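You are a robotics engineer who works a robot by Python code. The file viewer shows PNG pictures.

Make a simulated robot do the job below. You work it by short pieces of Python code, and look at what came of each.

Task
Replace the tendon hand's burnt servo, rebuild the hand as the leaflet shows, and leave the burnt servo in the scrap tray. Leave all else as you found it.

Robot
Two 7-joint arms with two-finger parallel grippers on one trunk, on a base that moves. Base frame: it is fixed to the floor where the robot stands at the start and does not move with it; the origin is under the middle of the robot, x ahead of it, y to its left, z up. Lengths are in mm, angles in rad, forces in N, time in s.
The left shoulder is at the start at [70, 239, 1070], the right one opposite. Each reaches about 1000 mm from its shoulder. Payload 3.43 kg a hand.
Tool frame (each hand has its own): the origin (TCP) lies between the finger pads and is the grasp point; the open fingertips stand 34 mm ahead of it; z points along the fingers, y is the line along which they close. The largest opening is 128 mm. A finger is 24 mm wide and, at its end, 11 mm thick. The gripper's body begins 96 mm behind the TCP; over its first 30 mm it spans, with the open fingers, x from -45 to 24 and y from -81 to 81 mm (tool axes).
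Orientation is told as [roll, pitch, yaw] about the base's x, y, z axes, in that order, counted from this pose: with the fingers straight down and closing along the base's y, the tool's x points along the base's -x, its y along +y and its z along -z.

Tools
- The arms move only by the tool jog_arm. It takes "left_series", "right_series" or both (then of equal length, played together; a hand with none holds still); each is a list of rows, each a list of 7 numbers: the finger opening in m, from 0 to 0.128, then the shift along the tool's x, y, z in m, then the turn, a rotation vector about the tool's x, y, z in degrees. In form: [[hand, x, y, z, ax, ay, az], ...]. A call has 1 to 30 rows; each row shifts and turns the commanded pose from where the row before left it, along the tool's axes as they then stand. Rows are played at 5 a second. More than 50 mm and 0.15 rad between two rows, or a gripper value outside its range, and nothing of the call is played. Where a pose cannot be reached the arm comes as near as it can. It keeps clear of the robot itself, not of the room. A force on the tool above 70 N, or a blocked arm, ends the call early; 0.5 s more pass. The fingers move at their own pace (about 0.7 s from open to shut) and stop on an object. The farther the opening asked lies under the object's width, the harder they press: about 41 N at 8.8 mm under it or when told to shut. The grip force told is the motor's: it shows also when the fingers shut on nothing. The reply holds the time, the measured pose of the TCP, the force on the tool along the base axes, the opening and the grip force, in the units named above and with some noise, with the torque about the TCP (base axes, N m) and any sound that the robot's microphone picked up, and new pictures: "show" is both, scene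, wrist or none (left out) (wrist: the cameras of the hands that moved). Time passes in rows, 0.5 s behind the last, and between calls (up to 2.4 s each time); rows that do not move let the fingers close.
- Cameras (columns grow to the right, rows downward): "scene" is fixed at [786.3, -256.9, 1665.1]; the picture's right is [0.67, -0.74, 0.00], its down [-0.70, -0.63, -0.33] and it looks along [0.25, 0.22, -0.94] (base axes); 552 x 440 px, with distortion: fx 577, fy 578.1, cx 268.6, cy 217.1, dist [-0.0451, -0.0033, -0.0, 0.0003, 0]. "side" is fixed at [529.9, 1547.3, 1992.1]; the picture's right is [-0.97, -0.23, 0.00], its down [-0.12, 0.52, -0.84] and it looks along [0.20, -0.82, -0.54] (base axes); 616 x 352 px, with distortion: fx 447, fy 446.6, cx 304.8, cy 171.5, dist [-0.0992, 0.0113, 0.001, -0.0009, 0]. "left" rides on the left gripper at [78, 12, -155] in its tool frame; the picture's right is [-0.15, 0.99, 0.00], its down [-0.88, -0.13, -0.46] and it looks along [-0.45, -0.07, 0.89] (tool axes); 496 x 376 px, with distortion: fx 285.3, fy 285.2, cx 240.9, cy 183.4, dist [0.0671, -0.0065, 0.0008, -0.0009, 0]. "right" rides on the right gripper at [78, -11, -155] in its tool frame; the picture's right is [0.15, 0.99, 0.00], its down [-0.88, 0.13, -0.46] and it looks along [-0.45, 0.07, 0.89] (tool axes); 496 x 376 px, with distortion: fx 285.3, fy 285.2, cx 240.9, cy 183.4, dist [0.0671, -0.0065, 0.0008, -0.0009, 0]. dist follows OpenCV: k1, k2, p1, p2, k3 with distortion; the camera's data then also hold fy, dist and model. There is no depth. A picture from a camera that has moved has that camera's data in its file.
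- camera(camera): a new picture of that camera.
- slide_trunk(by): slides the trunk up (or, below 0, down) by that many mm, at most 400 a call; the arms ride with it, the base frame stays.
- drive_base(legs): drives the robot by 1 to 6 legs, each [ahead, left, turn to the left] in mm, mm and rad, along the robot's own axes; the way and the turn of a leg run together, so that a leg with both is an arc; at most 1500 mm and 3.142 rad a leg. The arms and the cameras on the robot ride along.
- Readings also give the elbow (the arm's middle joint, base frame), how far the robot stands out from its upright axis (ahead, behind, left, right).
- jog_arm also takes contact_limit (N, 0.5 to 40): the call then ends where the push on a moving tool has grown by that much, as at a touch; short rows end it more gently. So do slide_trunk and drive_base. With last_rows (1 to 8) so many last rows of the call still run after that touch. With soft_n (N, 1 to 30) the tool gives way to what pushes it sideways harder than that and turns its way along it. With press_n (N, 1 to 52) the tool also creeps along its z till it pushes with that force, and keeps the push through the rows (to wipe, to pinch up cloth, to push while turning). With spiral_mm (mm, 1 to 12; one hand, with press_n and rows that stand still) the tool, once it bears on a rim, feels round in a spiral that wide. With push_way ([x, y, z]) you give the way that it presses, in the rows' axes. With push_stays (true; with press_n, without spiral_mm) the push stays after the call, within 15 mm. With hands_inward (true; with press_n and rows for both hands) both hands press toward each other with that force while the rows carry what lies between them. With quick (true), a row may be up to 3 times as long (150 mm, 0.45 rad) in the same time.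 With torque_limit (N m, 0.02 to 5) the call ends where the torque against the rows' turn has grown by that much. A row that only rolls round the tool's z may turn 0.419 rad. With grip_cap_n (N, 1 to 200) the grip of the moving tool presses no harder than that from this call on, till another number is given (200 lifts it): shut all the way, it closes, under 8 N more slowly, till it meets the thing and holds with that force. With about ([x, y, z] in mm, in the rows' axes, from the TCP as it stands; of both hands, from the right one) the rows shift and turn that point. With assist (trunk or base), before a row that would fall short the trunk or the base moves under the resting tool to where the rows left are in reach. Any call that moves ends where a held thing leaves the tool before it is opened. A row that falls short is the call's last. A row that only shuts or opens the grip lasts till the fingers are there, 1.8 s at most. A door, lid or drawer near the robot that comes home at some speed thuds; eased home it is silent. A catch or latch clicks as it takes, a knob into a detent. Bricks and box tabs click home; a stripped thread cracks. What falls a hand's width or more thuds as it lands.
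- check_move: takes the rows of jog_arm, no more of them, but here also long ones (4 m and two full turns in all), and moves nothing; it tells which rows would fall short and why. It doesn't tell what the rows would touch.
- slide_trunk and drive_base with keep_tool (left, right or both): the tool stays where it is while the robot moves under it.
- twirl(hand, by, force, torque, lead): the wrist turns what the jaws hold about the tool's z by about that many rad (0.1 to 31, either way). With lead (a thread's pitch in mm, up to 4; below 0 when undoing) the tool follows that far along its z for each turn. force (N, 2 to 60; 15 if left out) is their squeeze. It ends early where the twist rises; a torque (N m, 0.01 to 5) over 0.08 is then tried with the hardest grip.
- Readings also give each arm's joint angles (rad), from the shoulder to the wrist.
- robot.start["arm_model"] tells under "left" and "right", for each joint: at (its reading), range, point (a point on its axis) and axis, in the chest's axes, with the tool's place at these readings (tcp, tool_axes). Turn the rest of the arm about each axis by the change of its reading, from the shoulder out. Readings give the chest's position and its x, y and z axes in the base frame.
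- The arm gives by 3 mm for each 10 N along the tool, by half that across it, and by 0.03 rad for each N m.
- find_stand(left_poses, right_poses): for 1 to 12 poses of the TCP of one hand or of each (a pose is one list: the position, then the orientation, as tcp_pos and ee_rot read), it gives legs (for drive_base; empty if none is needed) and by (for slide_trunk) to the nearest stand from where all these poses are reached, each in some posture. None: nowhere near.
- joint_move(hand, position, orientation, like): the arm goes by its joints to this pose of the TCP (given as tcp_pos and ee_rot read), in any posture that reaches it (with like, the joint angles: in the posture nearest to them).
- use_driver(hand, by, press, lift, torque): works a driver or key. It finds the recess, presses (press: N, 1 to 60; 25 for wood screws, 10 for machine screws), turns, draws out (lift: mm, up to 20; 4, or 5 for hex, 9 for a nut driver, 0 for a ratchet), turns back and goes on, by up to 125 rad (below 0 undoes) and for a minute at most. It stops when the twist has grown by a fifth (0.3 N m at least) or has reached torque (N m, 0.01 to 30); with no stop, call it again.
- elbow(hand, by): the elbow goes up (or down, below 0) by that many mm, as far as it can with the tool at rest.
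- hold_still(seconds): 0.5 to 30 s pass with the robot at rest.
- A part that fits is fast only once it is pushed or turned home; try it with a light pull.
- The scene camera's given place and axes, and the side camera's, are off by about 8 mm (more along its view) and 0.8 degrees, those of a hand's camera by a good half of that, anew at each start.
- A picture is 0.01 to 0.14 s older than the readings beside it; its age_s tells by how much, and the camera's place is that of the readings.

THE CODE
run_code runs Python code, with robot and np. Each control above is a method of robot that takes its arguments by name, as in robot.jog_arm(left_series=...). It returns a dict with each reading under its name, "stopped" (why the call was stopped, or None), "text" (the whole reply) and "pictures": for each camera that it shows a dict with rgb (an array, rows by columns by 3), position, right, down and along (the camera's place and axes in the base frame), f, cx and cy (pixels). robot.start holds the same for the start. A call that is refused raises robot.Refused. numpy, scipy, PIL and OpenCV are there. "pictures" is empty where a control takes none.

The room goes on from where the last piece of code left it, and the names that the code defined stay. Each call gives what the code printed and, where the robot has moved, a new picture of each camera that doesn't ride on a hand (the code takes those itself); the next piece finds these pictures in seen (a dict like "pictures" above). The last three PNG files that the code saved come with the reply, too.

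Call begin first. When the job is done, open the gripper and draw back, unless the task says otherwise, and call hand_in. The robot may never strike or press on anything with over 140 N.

Request:
begin()

```text
The code runs in /workdir/runs/start0.
t: 0.0
left_tcp_pos: [494.6, 250.9, 994.6]
left_ee_rot: [0.0, 0.0, 0.0]
left_contact_force: [-0.6, 1.2, -0.5]
left_wrist_torque: [0.02, 0.01, -0.05]
left_finger_gap: 128.2
left_finger_force: 0.1
left_joint angles: [1.56, 0.822, -1.059, 2.079, 1.824, -2.011, 1.311]
left_elbow: [385.1, 534.0, 1083.3]
right_tcp_pos: [468.7, -231.0, 992.7]
right_ee_rot: [0.0, 0.003, 0.001]
right_contact_force: [-0.2, 0.3, 0.3]
right_wrist_torque: [-0.02, -0.04, 0.01]
right_finger_gap: 127.8
right_finger_force: 0.1
right_joint angles: [1.55, 0.792, -1.03, 2.161, -1.276, 2.009, -1.71]
right_elbow: [390.1, -524.6, 1081.9]
trunk travel left (down, up): [-550.0, 390.0]
robot x, y, heading: [1.7, -2.1, 0.002]
stands out: [544.0, 299.0, 616.0, 607.0]
chest position: [3.8, -0.3, 1069.7]
chest axes: [[1.0, 0.0, -0.0039], [0.0, 1.0, -0.0001], [0.0039, 0.0001, 1.0]]
at 0 s; pictures: scene, side
```

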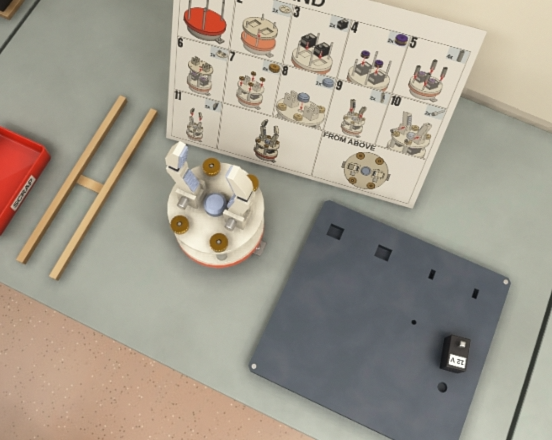

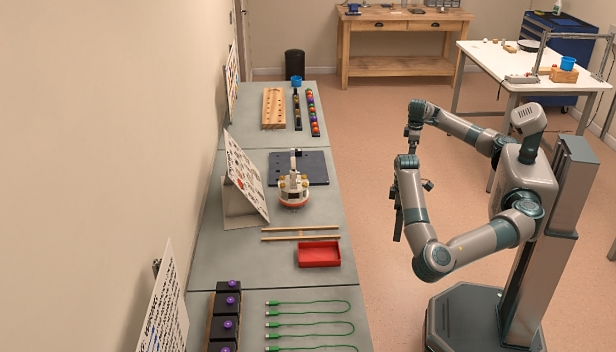

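```python
from PIL import Image
import cv2, json
print(robot.start.keys())
for k,v in robot.start.items():
    if k not in('pictures','text'): print(k,v)
for k,p in robot.start['pictures'].items():
    print(k,{a:b for a,b in p.items() if a!='rgb'})
im=Image.fromarray(robot.start['pictures']['scene']['rgb']); im.resize((1656,1320),Image.LANCZOS).save('s.png')
r=robot.camera(camera='left'); Image.fromarray(r['pictures']['left']['rgb']).save('l.png')
print({a:b for a,b in r['pictures']['left'].items() if a!='rgb'})
r=robot.camera(camera='right'); Image.fromarray(r['pictures']['right']['rgb']).save('r.png')
```

```text
dict_keys(['stopped', 'text', 't', 'left_tcp_pos', 'left_ee_rot', 'left_contact_force', 'left_wrist_torque', 'left_finger_gap', 'left_finger_force', 'left_joint angles', 'left_elbow', 'right_tcp_pos', 'right_ee_rot', 'right_contact_force', 'right_wrist_torque', 'right_finger_gap', 'right_finger_force', 'right_joint angles', 'right_elbow', 'trunk travel left (down, up)', 'robot x, y, heading', 'stands out', 'chest position', 'chest axes', 'pictures', 'arm_model'])
stopped None
t 0.0
left_tcp_pos [494.6, 250.9, 994.6]
left_ee_rot [0.0, 0.0, 0.0]
left_contact_force [-0.6, 1.2, -0.5]
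left_wrist_torque [0.02, 0.01, -0.05]
left_finger_gap 128.2
left_finger_force 0.1
left_joint angles [1.56, 0.822, -1.059, 2.079, 1.824, -2.011, 1.311]
left_elbow [385.1, 534.0, 1083.3]
right_tcp_pos [468.7, -231.0, 992.7]
right_ee_rot [0.0, 0.003, 0.001]
right_contact_force [-0.2, 0.3, 0.3]
right_wrist_torque [-0.02, -0.04, 0.01]
right_finger_gap 127.8
right_finger_force 0.1
right_joint angles [1.55, 0.792, -1.03, 2.161, -1.276, 2.009, -1.71]
right_elbow [390.1, -524.6, 1081.9]
trunk travel left (down, up) [-550.0, 390.0]
robot x, y, heading [1.7, -2.1, 0.002]
stands out [544.0, 299.0, 616.0, 607.0]
chest position [3.8, -0.3, 1069.7]
chest axes [[1.0, 0.0, -0.0039], [0.0, 1.0, -0.0001], [0.0039, 0.0001, 1.0]]
arm_model {'left': {'at': [1.56015, 0.82205, -1.05872, 2.07869, 1.82317, -2.00992, 1.31092], 'range': [[-1.15192, 2.96706], [-0.40143, 2.56563], [-2.56563, 2.56563], [0.03491, 2.51327], [-2.86234, 2.86234], [-2.00713, 2.00713], [-3.00197, 3.00197]], 'point': [[65.9, 163.2, 0.6], [65.9, 239.4, 0.6], [153.3, 333.5, 0.0], [378.4, 533.8, 14.5], [432.8, 451.1, 68.1], [485.4, 250.8, 165.7], [485.7, 250.8, 110.7]], 'axis': [[0.0, -1.0, -0.0001], [0.0067, -0.0001, 1.0], [-0.6807, -0.7325, 0.0045], [0.353, -0.3335, -0.8742], [-0.2298, 0.8748, -0.4265], [-0.9664, -0.257, -0.0065], [-0.0067, -0.0002, 1.0]], 'slides': [False, False, False, False, False, False, False], 'tcp': [487.0, 250.9, -70.3], 'tool_axes': [[-1.0, -0.0001, -0.0067], [-0.0001, 1.0, 0.0002], [0.0067, 0.0002, -1.0]]}, 'right': {'at': [1.54933, 0.79168, -1.03044, 2.16089, -1.27514, 2.0094, -1.71025], 'range': [[-1.15192, 2.96706], [-0.40143, 2.56563], [-2.56563, 2.56563], [0.03491, 2.51327], [-2.86234, 2.86234], [-2.00713, 2.00713], [-3.00197, 3.00197]], 'point': [[65.9, -163.4, 0.6], [65.9, -239.5, 0.6], [156.1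, -331.0, -1.0], [387.0, -524.7, 11.7], [430.6, -436.4, 66.3], [458.9, -231.2, 163.7], [459.3, -231.2, 108.7]], 'axis': [[0.0, -1.0, -0.0001], [-0.0176, 0.0001, -0.9998], [0.7026, -0.7115, -0.0124], [-0.3508, -0.3615, 0.8638], [0.1235, 0.8966, 0.4254], [-0.9902, 0.1394, -0.0065], [0.0065, -0.0002, -1.0]], 'slides': [False, False, False, False, False, False, False], 'tcp': [460.4, -231.3, -72.3], 'tool_axes': [[-1.0, 0.0004, -0.0065], [0.0004, 1.0, -0.0002], [0.0065, -0.0002, -1.0]]}}
scene {'position': array([ 786.3, -256.9, 1665.1]), 'right': array([ 0.6672, -0.7448,  0.    ]), 'down': array([-0.7031, -0.6299, -0.3299]), 'along': array([ 0.2457,  0.2201, -0.944 ]), 'f': 577.0, 'cx': 268.6, 'cy': 217.1, 'fy': 578.1, 'dist': array([-0.0451, -0.0033, -0.    ,  0.0003,  0.    ]), 'model': 'radial', 'age_s': 0.037}
right {'position': array([ 390.6, -242.3, 1149.2]), 'right': array([-1.470e-01,  9.892e-01,  4.000e-04]), 'down': array([0.8804, 0.1306, 0.4559]), 'along': array([ 0.4509,  0.0674, -0.89  ]), 'f': 285.3, 'cx': 240.9, 'cy': 183.4, 'fy': 285.2, 'dist': array([ 0.0671, -0.0065,  0.0008, -0.0009,  0.    ]), 'model': 'radial', 'age_s': 0.022}
left {'position': array([ 416.1,  261.8, 1151.5]), 'right': array([0.1457, 0.9893, 0.0014]), 'down': array([ 0.8804, -0.1303,  0.4559]), 'along': array([ 0.4512, -0.0651, -0.8901]), 'f': 285.3, 'cx': 240.9, 'cy': 183.4, 'fy': 285.2, 'dist': array([ 0.0671, -0.0065,  0.0008, -0.0009,  0.    ]), 'model': 'radial', 'age_s': 0.031}
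side {'position': array([ 529.9, 1547.3, 1992.1]), 'right': array([-0.9727, -0.232 ,  0.    ]), 'down': array([-0.1244,  0.5213, -0.8442]), 'along': array([ 0.1959, -0.8212, -0.536 ]), 'f': 447.0, 'cx': 304.8, 'cy': 171.5, 'fy': 446.6, 'dist': array([-0.0992,  0.0113,  0.001 , -0.0009,  0.    ]), 'model': 'radial', 'age_s': 0.039}
{'position': array([ 416.1,  261.8, 1151.5]), 'right': array([0.1457, 0.9893, 0.0014]), 'down': array([ 0.8804, -0.1303,  0.4559]), 'along': array([ 0.4512, -0.0651, -0.8901]), 'f': 285.3, 'cx': 240.9, 'cy': 183.4, 'fy': 285.2, 'dist': array([ 0.0671, -0.0065,  0.0008, -0.0009,  0.    ]), 'model': 'radial', 'age_s': 0.031}
at 0 s; pictures: s.png, l.png, r.png
```

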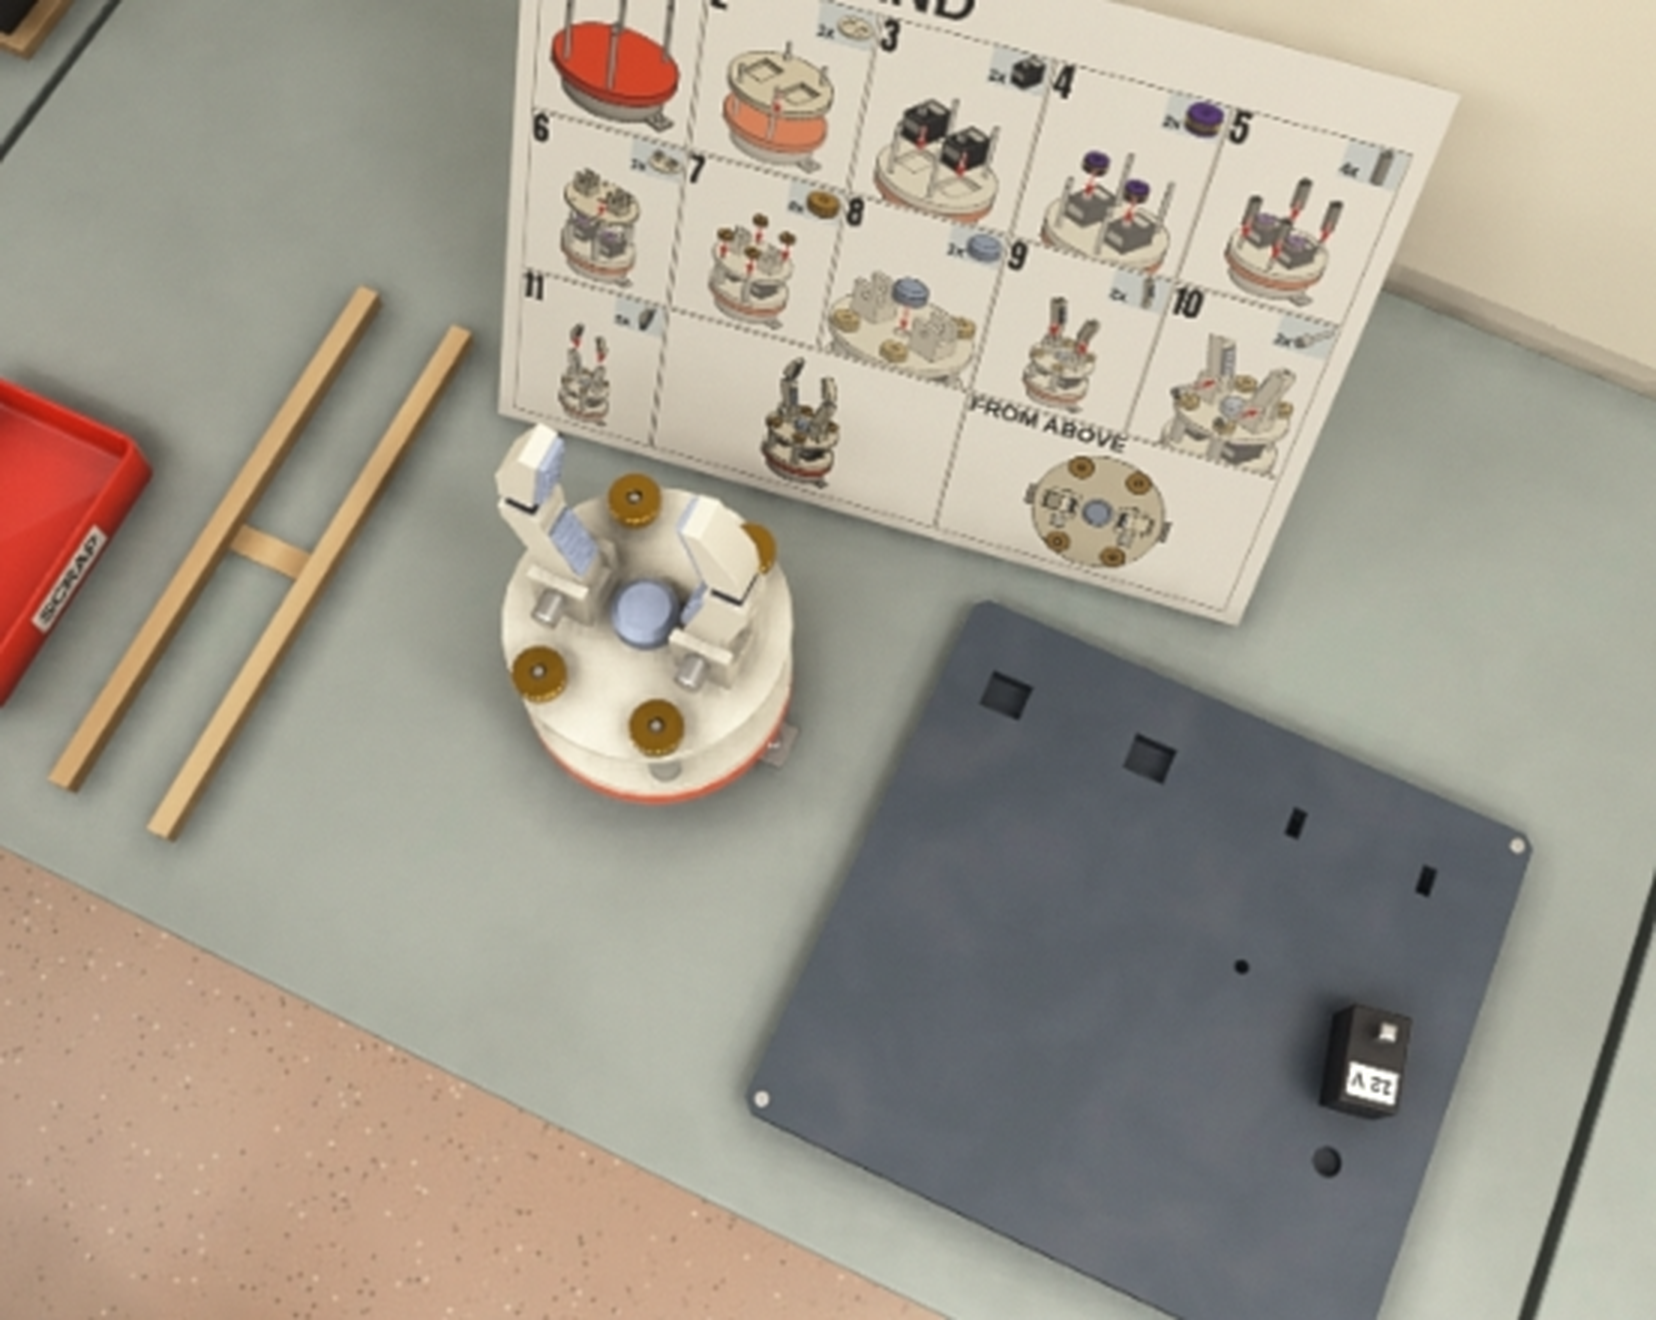

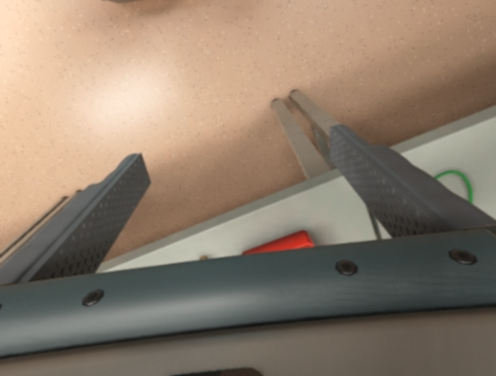

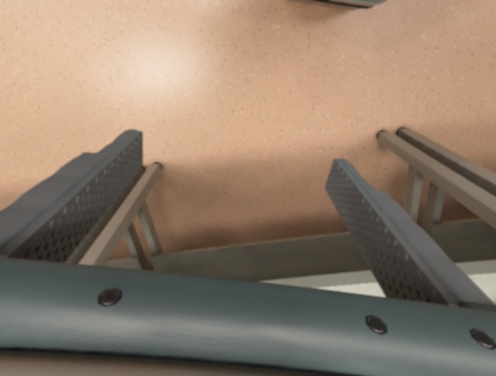

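```python
from scipy.spatial.transform import Rotation as Rot
np.set_printoptions(precision=2,suppress=True,linewidth=160)
def Kof(p): return np.array([[p['f'],0,p['cx']],[0,p.get('fy',p['f']),p['cy']],[0,0,1.]])
def Rof(p):
    M=np.array([p['right'],p['down'],p['along']],float).T
    u,s,vt=np.linalg.svd(M); return u@vt
def ray(p,uv):
    x=cv2.undistortPoints(np.array([[uv]],float),Kof(p),np.array(p['dist'],float))[0,0]
    d=Rof(p)@np.array([x[0],x[1],1]); return np.array(p['position'],float),d/np.linalg.norm(d)
def onz(p,uv,z):
    o,d=ray(p,uv); return o+d*(z-o[2])/d[2]
def proj(p,P):
    P=np.atleast_2d(np.array(P,float)); Q=(P-np.array(p['position']))@Rof(p)
    uv,_=cv2.projectPoints(Q,np.zeros(3),np.zeros(3),Kof(p),np.array(p['dist'],float)); return uv[:,0,:]
def tri(obs):
    A=np.zeros((3,3));b=np.zeros(3);rs=[]
    for p,uv in obs:
        o,d=ray(p,uv);M=np.eye(3)-np.outer(d,d);A+=M;b+=M@o;rs.append((o,M))
    X=np.linalg.solve(A,b); return X,[round(float(np.linalg.norm(M@(X-o))),2) for o,M in rs]
def crop(p,box,s,name):
    im=Image.fromarray(p['rgb']).crop(box); im.resize((int(im.width*s),int(im.height*s)),Image.BICUBIC).save(name)
S0=robot.start['pictures']['scene'];D0=robot.start['pictures']['side']
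crop(D0,(200,110,380,290),6,'d.png')
print(tri([(S0,(254,366)),(D0,(327,183))]))
print(tri([(S0,(506,282)),(D0,(270,154))]))
print(tri([(S0,(21,261)),(D0,(340,236))]))
```

```text
(array([ 830.93, -192.59,  807.91]), [5.44, 5.44])
(array([1179.41, -397.55,  803.2 ]), [3.77, 3.77])
(array([705.91, 178.22, 813.46]), [5.03, 5.03])
at 0 s; pictures: d.png
```

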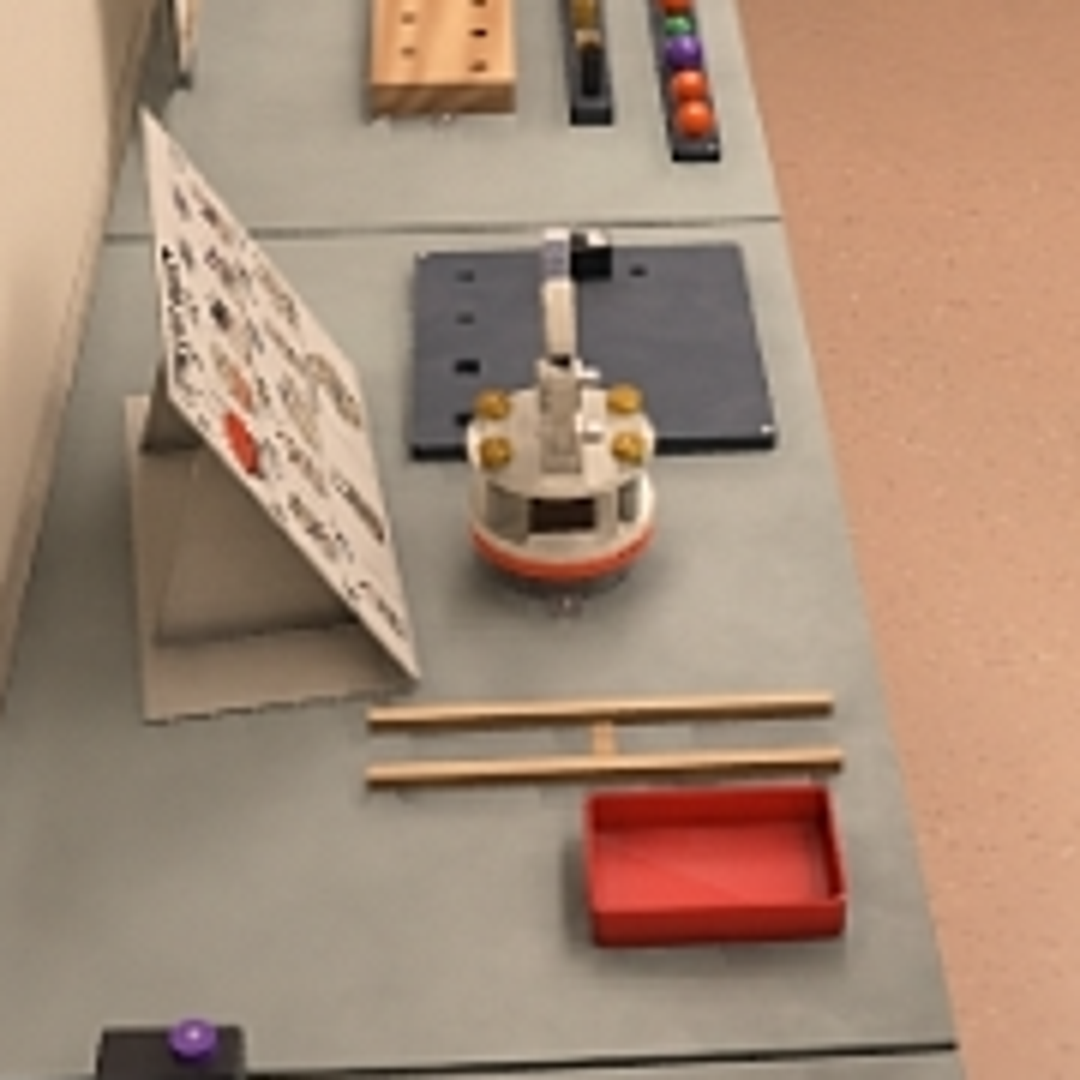

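```python
for n,uv,z in [('edge1',(0,283),795),('edge2',(317,439),795),('matFL',(254,366),805),('matBL',(329,203),805),('matBR',(506,282),805),('servo',(458,352),840),('h1',(335,232),805),('h2',(383,253),805),('h3',(432,274),805),('h4',(475,293),805),('h5',(414,322),805),('h6',(442,387),805),('leafBL',(167,138),797),('leafBR',(413,208),797),('rail1a',(21,261),810),('rail1b',(123,97),810),('rail2a',(54,277),810),('rail2b',(154,110),810),('tray',(49,155),825)]:
    print(n,onz(S0,uv,z))
f=lambda x,y:(200+x/6,110+y/6)
g=lambda x,y:(x/3,y/3)
for n,a,b in [('nutFL',(539,672),(628,447)),('nutFR',(656,726),(625,398)),('nutBL',(634,497),(495,451)),('tipL',(540,432),(560,282)),('tipR',(700,505),(558,232)),('leafTR',(1460,95),(142,105))]:
    print(n,tri([(S0,g(*a)),(D0,f(*b))]))
```

```text
edge1 [653.87 184.48 795.  ]
edge2 [ 810.85 -326.96  795.  ]
matFL [ 825.66 -193.14  805.  ]
matBL [1092.08 -112.18  805.  ]
matBR [1174.47 -397.24  805.  ]
servo [1029.44 -397.61  840.  ]
h1 [1061.17 -150.25  805.  ]
h2 [1084.58 -227.48  805.  ]
h3 [1108.57 -304.34  805.  ]
h4 [1128.57 -371.22  805.  ]
h5 [1031.64 -328.12  805.  ]
h6 [ 984.04 -415.51  805.  ]
leafBL [1003.02  166.14  797.  ]
leafBR [1178.59 -216.99  797.  ]
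rail1a [700.58 179.29 810.  ]
rail1b [1004.47  271.3   810.  ]
rail2a [718.45 121.88 810.  ]
rail2b [1022.12  213.61  810.  ]
tray [847.27 273.93 825.  ]
nutFL (array([895.68,   2.13, 917.07]), [3.36, 3.36])
nutFR (array([912.1 , -56.1 , 919.59]), [3.13, 3.13])
nutBL (array([987.11,  29.95, 917.37]), [2.85, 2.85])
tipL (array([ 942.19,   21.34, 1059.53]), [0.07, 0.07])
tipR (array([ 961.2 ,  -46.03, 1059.24]), [0.15, 0.15])
leafTR (array([1317.17, -155.68, 1061.7 ]), [4.09, 4.09])
at 0 s; pictures: none, as the robot has not moved
```

```python
r=robot.slide_trunk(by=220); print(r['text'])
r=robot.drive_base(legs=[[0,0,0.296],[0,-290,0],[270,0,0]]); print(r['text'])
```

```text
t: 3.3
left_tcp_pos: [495.2, 250.7, 1214.4]
left_ee_rot: [0.0, 0.0, 0.0]
left_contact_force: [0.1, -0.4, 0.1]
left_wrist_torque: [0.0, 0.0, -0.04]
left_finger_gap: 128.2
left_finger_force: 0.0
left_joint angles: [1.559, 0.822, -1.058, 2.08, 1.824, -2.011, 1.312]
left_elbow: [382.6, 532.6, 1302.5]
right_tcp_pos: [468.2, -231.1, 1212.6]
right_ee_rot: [0.0, 0.005, 0.001]
right_contact_force: [0.5, -0.3, -0.1]
right_wrist_torque: [0.0, -0.03, -0.05]
right_finger_gap: 127.8
right_finger_force: 0.1
right_joint angles: [1.545, 0.792, -1.028, 2.162, -1.276, 2.011, -1.709]
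right_elbow: [388.7, -522.9, 1299.8]
trunk travel left (down, up): [-770.0, 170.0]
robot x, y, heading: [1.7, -2.1, 0.002]
stands out: [545.0, 299.0, 616.0, 607.0]
chest position: [5.6, 0.1, 1290.3]
chest axes: [[1.0, 0.0, -0.0041], [0.0, 1.0, 0.0], [0.0041, 0.0, 1.0]]
t: 8.6
left_tcp_pos: [742.4, 190.1, 1214.3]
left_ee_rot: [0.001, 0.005, 0.3]
left_contact_force: [-0.5, 0.0, 0.7]
left_wrist_torque: [-0.05, 0.02, -0.01]
left_finger_gap: 128.2
left_finger_force: 0.0
left_joint angles: [1.559, 0.822, -1.058, 2.079, 1.824, -2.011, 1.312]
left_elbow: [549.1, 425.5, 1300.8]
right_tcp_pos: [858.6, -279.1, 1213.1]
right_ee_rot: [0.0, 0.003, 0.298]
right_contact_force: [-0.8, 0.5, 0.3]
right_wrist_torque: [-0.02, 0.03, 0.02]
right_finger_gap: 127.8
right_finger_force: 0.0
right_joint angles: [1.546, 0.791, -1.028, 2.162, -1.274, 2.012, -1.709]
right_elbow: [870.0, -582.0, 1298.9]
trunk travel left (down, up): [-770.0, 170.0]
robot x, y, heading: [339.4, -197.2, 0.307]
stands out: [546.0, 299.0, 616.0, 607.0]
chest position: [348.1, -193.8, 1289.7]
chest axes: [[0.9555, 0.295, -0.0047], [-0.295, 0.9555, -0.0001], [0.0045, 0.0014, 1.0]]
at 9 s; pictures: scene, side
```

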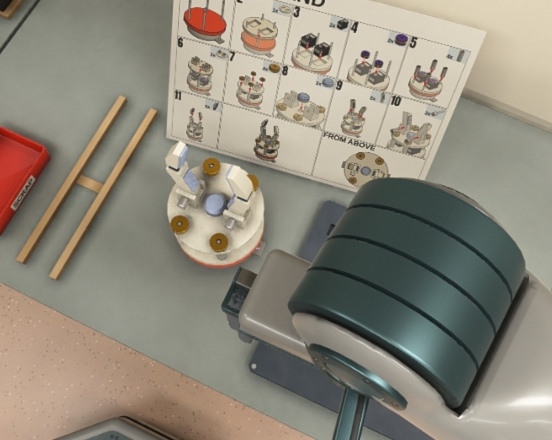

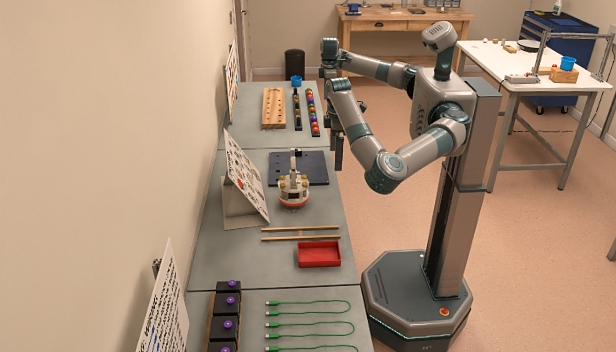

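```python
TH=0.298
R0=np.diag([-1.,1,-1])
RT=Rot.from_euler('z',TH).as_matrix()
def W(u,v,z): return RT@np.array([u,v,z],float)
def T(P): return (RT.T@np.array(P,float).T).T
def Rrpy(rpy): return Rot.from_euler('xyz',rpy).as_matrix()@R0
def rpy(R): return Rot.from_matrix(R@R0).as_euler('xyz')
def ori(yaw=0,tilt=0,roll=0):
    # degrees, table frame; tilt>0: fingers swing away from the camera side
    return Rot.from_euler('z',TH+np.radians(yaw)).as_matrix()@Rot.from_euler('y',-np.radians(tilt)).as_matrix()@Rot.from_euler('x',np.radians(roll)).as_matrix()@R0
st={'r':r}; GAP={'left':0.128,'right':0.128}
def upd(r):
    if 'left_tcp_pos' in r: st['r']=r
    return r
def pose(h): r=st['r']; return np.array(r[h+'_tcp_pos'],float),Rrpy(r[h+'_ee_rot'])
def brief(h,r=None):
    r=r or st['r']; p=T(r[h+'_tcp_pos']); e=np.degrees(np.array(r[h+'_ee_rot'])-[0,0,TH])
    extra={k:v for k,v in r.items() if k not in robot.start and k!='pictures'}
    print(h,'t',r['t'],'uvz',p,'rpy',e,'F',T(r[h+'_contact_force']),'M',T(r[h+'_wrist_torque']),'gap',r[h+'_finger_gap'],'gf',r[h+'_finger_force'],'stop',r['stopped'],extra if extra else '')
def mkrows(p0,Ra,p1,Rb,gap,step=30,astep=0.12,nmin=1):
    rv=Rot.from_matrix(Ra.T@Rb).as_rotvec()
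    n=int(max(nmin,np.ceil(np.linalg.norm(p1-p0)/step),np.ceil(np.linalg.norm(rv)/astep)))
    rows=[];R=Ra
    for i in range(n):
        d=R.T@(p1-p0)/n/1000
        rows.append([gap,*map(float,d),*map(float,np.degrees(rv/n))]); R=R@Rot.from_rotvec(rv/n).as_matrix()
    return rows
def play(h,rows,**kw):
    for i in range(0,len(rows),30):
        r=upd(robot.jog_arm(**{h+'_series':rows[i:i+30]},**kw))
        if r['stopped']: print('STOPPED',r['stopped']); break
    GAP[h]=rows[-1][0]
    return r
def chk(h,uvz,R):
    p0,Ra=pose(h); rows=mkrows(p0,Ra,W(*uvz),R,GAP[h],step=60,astep=0.2)
    c=robot.check_move(**{h+'_series':rows}); print(c['text']); return c
def go(h,uvz=None,R=None,gap=None,step=30,astep=0.12,quiet=False,**kw):
    p0,Ra=pose(h); p1=p0 if uvz is None else W(*uvz); Rb=Ra if R is None else R
    r=play(h,mkrows(p0,Ra,p1,Rb,GAP[h] if gap is None else gap/1000,step,astep),**kw)
    if not quiet: brief(h)
    return r
PIC={}
def shot(h,name=None,s=2,flip=True,save=True):
    r=upd(robot.camera(camera=h)); p=r['pictures'][h]
    if name:
        PIC[name]=p
        if save:
            im=Image.fromarray(p['rgb']); im=im.resize((int(im.width*s),int(im.height*s)),Image.BICUBIC)
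            im.save(name+'.png')
    return p
chk('right',(850,-400,1200),ori(0,20))
chk('left',(850,-200,1200),ori(0,20))
print(robot.camera(camera='right').keys())
```

```text
every row is in reach
every row is in reach
dict_keys(['stopped', 'text', 'taken', 'pictures'])
at 9 s; pictures: scene, side
```

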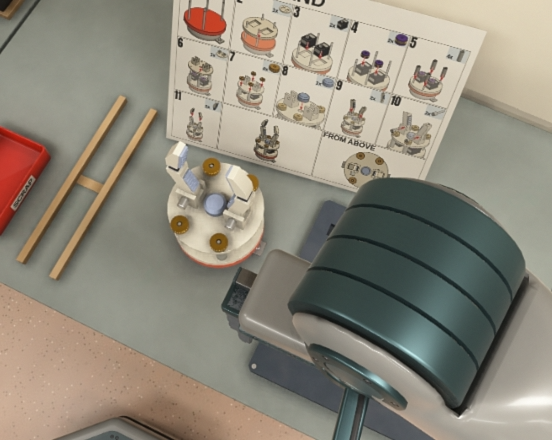

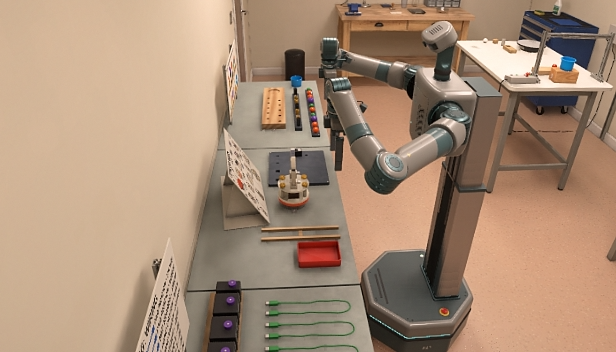

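```python
go('right',(900,-335,1180),ori(0,10))
shot('right','a1')
go('right',(1040,-335,1130),ori(0,25))
p=shot('right','a2',save=False)
Image.fromarray(p['rgb'][::-1,::-1]).resize((1488,1128),Image.BICUBIC).save('a2.png')
```

```text
right t 11.8 uvz [ 896.79 -331.52 1182.3 ] rpy [-0.06 -9.85  0.  ] F [-0.76 -0.08 -0.1 ] M [-0.02 -0.02  0.  ] gap 127.8 gf 0.0 stop None {"right joints allow a turn about the tool's z of": [4.712, -1.047]}
right t 13.7 uvz [1040.5  -337.37 1127.5 ] rpy [ -0.11 -24.81  -0.06] F [-0.71  0.74  1.1 ] M [-0.03 -0.   -0.02] gap 127.8 gf 0.0 stop None {"right joints allow a turn about the tool's z of": [5.585, -1.047]}
at 14 s; pictures: scene, side, a1.png, a2.png
```

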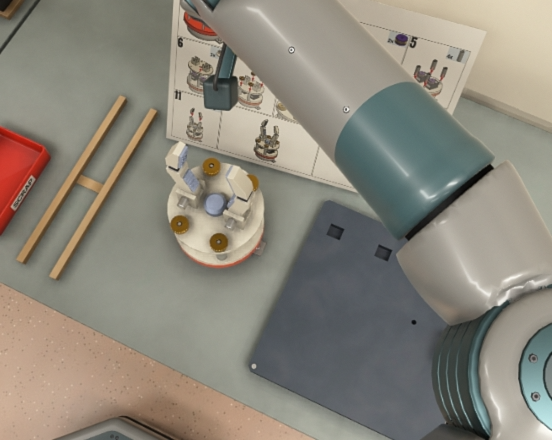

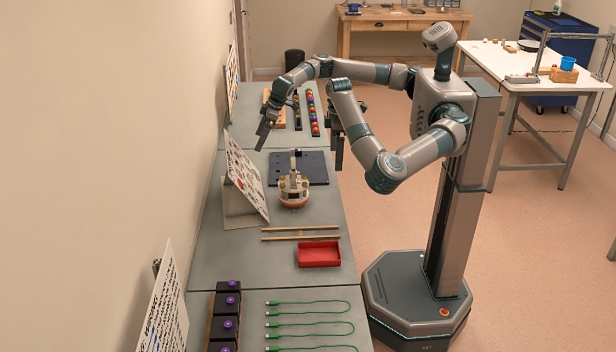

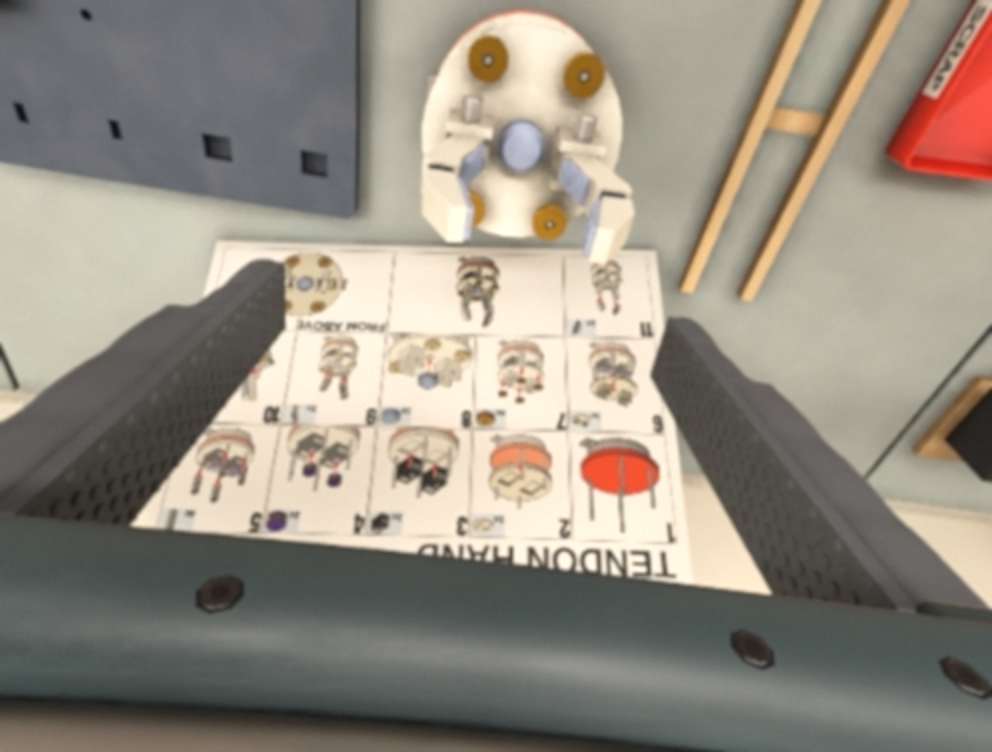

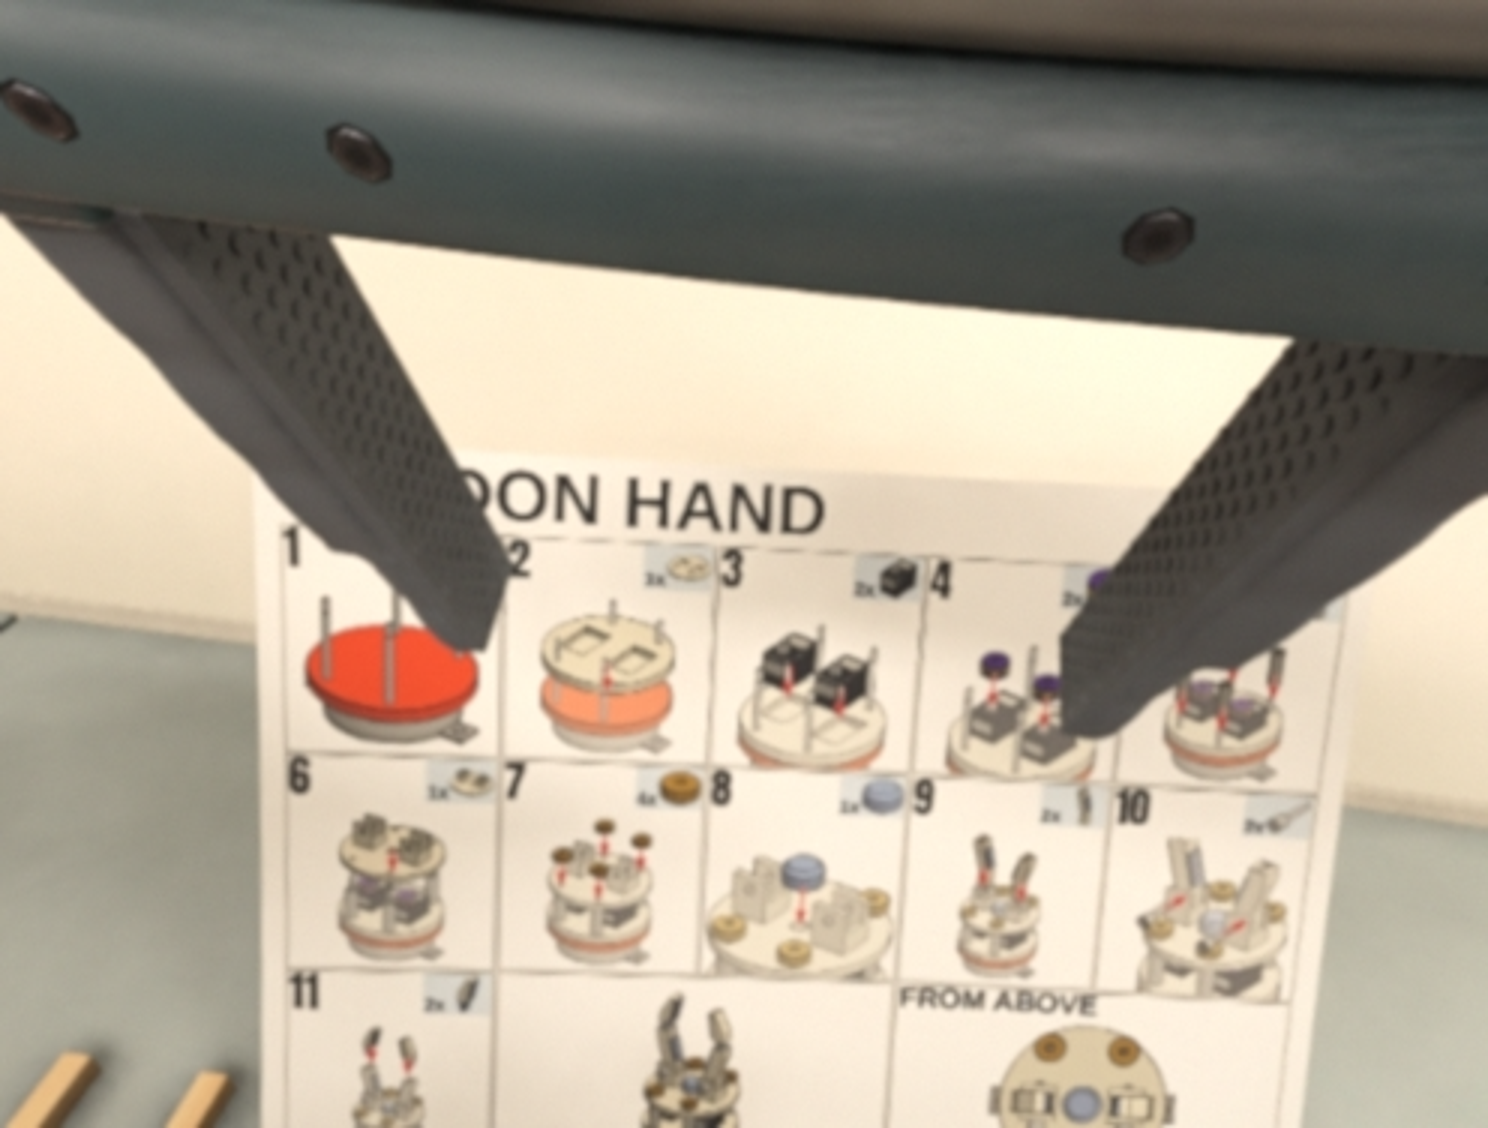

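```python
def settle(t=0.5): return upd(robot.hold_still(seconds=t))
_go=go
def go(h,uvz=None,R=None,gap=None,step=30,astep=0.12,quiet=False,wait=True,**kw):
    r=_go(h,uvz,R,gap,step,astep,True,**kw)
    if wait and not r['stopped']:
        extra={k:v for k,v in r.items() if k not in robot.start and 'joints allow' not in k}
        if extra: print(extra)
        settle()
    if not quiet: brief(h)
    return r
def brief(h,r=None):
    r=r or st['r']; p=T(r[h+'_tcp_pos']); e=np.degrees(np.array(r[h+'_ee_rot'])-[0,0,TH])
    extra={k:v for k,v in r.items() if k not in robot.start and 'joints allow' not in k}
    print(h,'t',r['t'],'uvz',p,'rpy',e,'F',T(r[h+'_contact_force']),'M',T(r[h+'_wrist_torque']),'gap',r[h+'_finger_gap'],'gf',r[h+'_finger_force'],'stop',r['stopped'],extra if extra else '')
settle(); brief('right')
go('right',(900,-450,1180),ori(0,10))
go('right',(760,-640,1150),ori(0,0))
go('left',(900,-300,1180),ori(0,10))
shot('left','a3')
go('left',(1060,-320,1110),ori(0,25))
p=shot('left','a4',save=False)
Image.fromarray(p['rgb'][::-1,::-1]).resize((1488,1128),Image.BICUBIC).save('a4.png')
```

```text
right t 14.2 uvz [1040.67 -337.84 1127.  ] rpy [  0.06 -25.04  -0.17] F [ 0.35 -0.21  0.4 ] M [-0.01  0.   -0.01] gap 127.8 gf 0.1 stop None {'left_mean force': [-0.14, -0.17, -0.03], 'right_mean force': [-0.09, 0.15, -0.24]}
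right t 16.7 uvz [ 900.74 -450.1  1182.9 ] rpy [  0.11 -10.14   0.17] F [-0.51 -0.99  0.1 ] M [ 0.01 -0.02 -0.01] gap 127.8 gf 0.0 stop None {'left_mean force': [-0.15, -0.32, 0.28], 'right_mean force': [-0.18, -0.13, 0.14]}
right t 20.2 uvz [ 762.16 -640.4  1150.2 ] rpy [0.   0.17 0.29] F [0.59 0.55 0.9 ] M [ 0.01 -0.    0.02] gap 127.8 gf 0.1 stop None {'left_mean force': [0.34, 0.2, -0.37], 'right_mean force': [0.07, -0.31, -0.11]}
left t 24.2 uvz [ 901.09 -299.47 1181.5 ] rpy [ 0.17 -9.8  -0.11] F [ 0.01 -0.32 -1.2 ] M [-0.03  0.01 -0.02] gap 128.2 gf 0.0 stop None {'left_mean force': [0.36, -0.4, -0.14], 'right_mean force': [0.26, -0.05, -0.34]}
left t 26.5 uvz [1058.6  -321.38 1110.3 ] rpy [ -0.29 -25.21   0.11] F [0.25 0.13 0.7 ] M [ 0.01 -0.02 -0.01] gap 128.2 gf 0.2 stop None {'left_mean force': [-0.15, 0.22, 0.26], 'right_mean force': [0.19, -0.4, -0.15]}
at 27 s; pictures: scene, side, a3.png, a4.png
```

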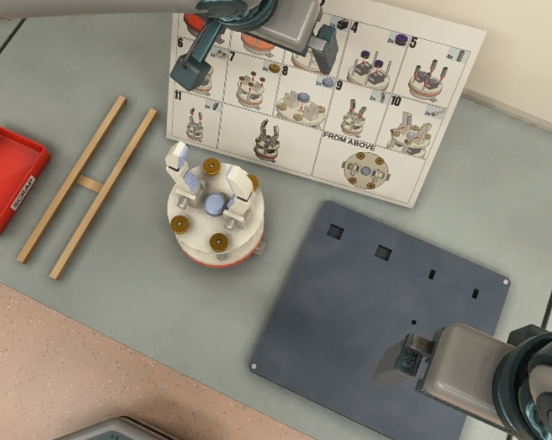

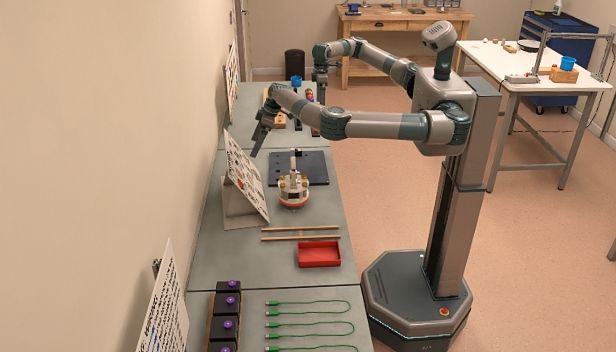

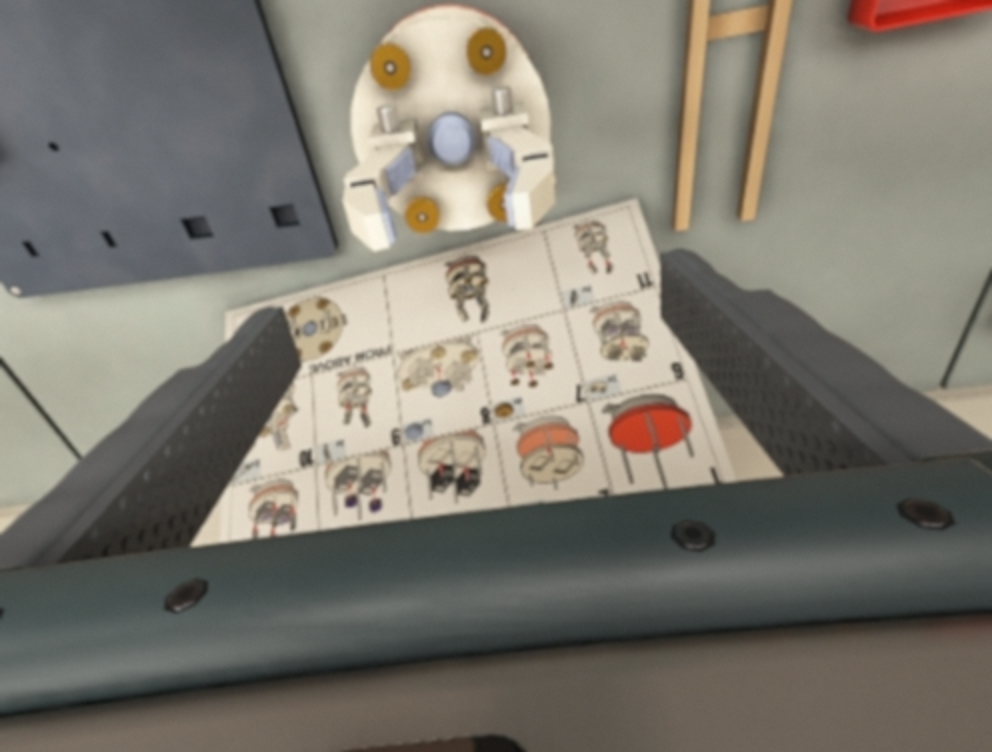

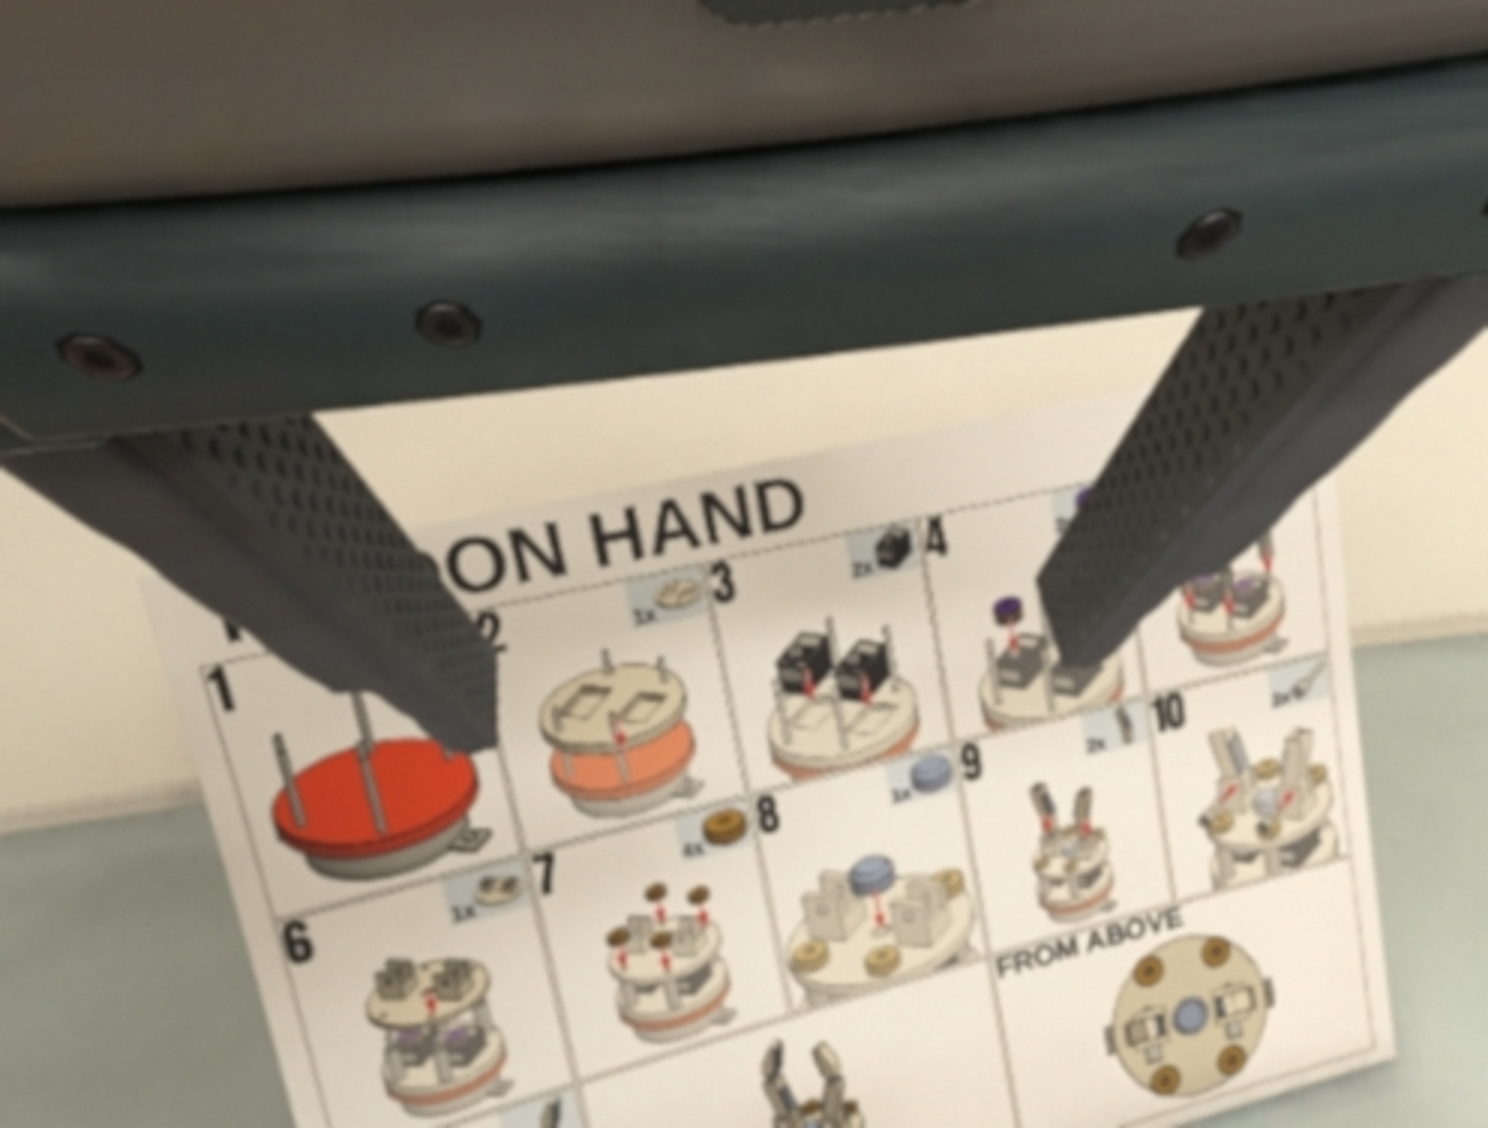

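```python
def fl(x,y,s=3): return (495-((x+.5)/s-.5),375-((y+.5)/s-.5))
def sc(x,y,s=2): return ((x+.5)/s-.5,(y+.5)/s-.5)
pts={'pad8':[('a1',sc(428,380)),('a2',fl(803,872)),('a3',sc(441,388)),('a4',fl(872,875))],
'nut7':[('a1',sc(488,418)),('a2',fl(680,787)),('a3',sc(504,410)),('a4',fl(725,826))],
'above':[('a1',sc(305,284)),('a2',fl(1082,1103)),('a3',sc(309,328)),('a4',fl(1190,1015))],
'sv3':[('a1',sc(380,523)),('a2',fl(898,578)),('a4',fl(893,547))],
'red':[('a1',sc(620,470)),('a2',fl(392,673)),('a3',sc(650,428)),('a4',fl(376,797))]}
L=[]
for k,o in pts.items():
    X,e=tri([(PIC[n],uv) for n,uv in o]); print(k,T(X),e); L.append(T(X))
L=np.array(L); cf=np.linalg.lstsq(np.c_[np.ones(5),L[:,1:]],L[:,0],rcond=None)[0]; print(cf, np.c_[np.ones(5),L[:,1:]]@cf-L[:,0])
```

```text
pad8 [1099.25 -357.    938.01] [0.76, 1.42, 0.77, 1.52]
nut7 [1107.25 -305.31  968.08] [2.03, 2.06, 0.84, 1.42]
above [1071.83 -481.67  853.5 ] [1.09, 1.09, 1.6, 1.75]
sv3 [1167.71 -378.56 1035.41] [1.81, 1.0, 2.79]
red [1118.39 -194.59  997.34] [1.44, 1.2, 0.44, 2.13]
[465.27  -0.15   0.62] [ 3.02  5.75 -2.86 -1.67 -4.24]
at 27 s; pictures: none, as the robot has not moved
```

```python
def avgshot(h,name,n=4):
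    ps=[robot.camera(camera=h)['pictures'][h] for i in range(n)]
    p=dict(ps[0]); p['rgb']=np.mean([q['rgb'] for q in ps],0).round().astype(np.uint8)
    for k in('position','right','down','along'): p[k]=np.mean([q[k] for q in ps],0)
    p['hand']=h
    if h in('left','right'): p['pose']=pose(h)
    PIC[name]=p; return p
def sharp(a,amt=1.2,sig=1.3):
    a=a.astype(np.float32); return np.clip(a+amt*(a-cv2.GaussianBlur(a,(0,0),sig)),0,255).astype(np.uint8)
def view(p,name,box=None,s=3,flip=False,amt=1.0):
    im=Image.fromarray(sharp(p['rgb'],amt))
    if box: im=im.crop(box)
    im=im.resize((int(im.width*s),int(im.height*s)),Image.BICUBIC)
    if flip: im=im.rotate(180)
    im.save(name+'.png')
go('left',(1090,-385,1055),ori(-8,28),contact_limit=5)
p=avgshot('left','a5'); view(p,'a5',(60,0,430,260),4,True)
```

```text
left t 31.2 uvz [1090.14 -384.21 1054.9 ] rpy [  0.06 -27.85  -7.68] F [-0.59 -0.55  0.4 ] M [-0.   -0.04  0.02] gap 128.2 gf 0.1 stop None {'left_mean force': [0.16, -0.07, -0.44], 'right_mean force': [0.53, -0.57, -0.08]}
at 31 s; pictures: scene, side, a5.png
```

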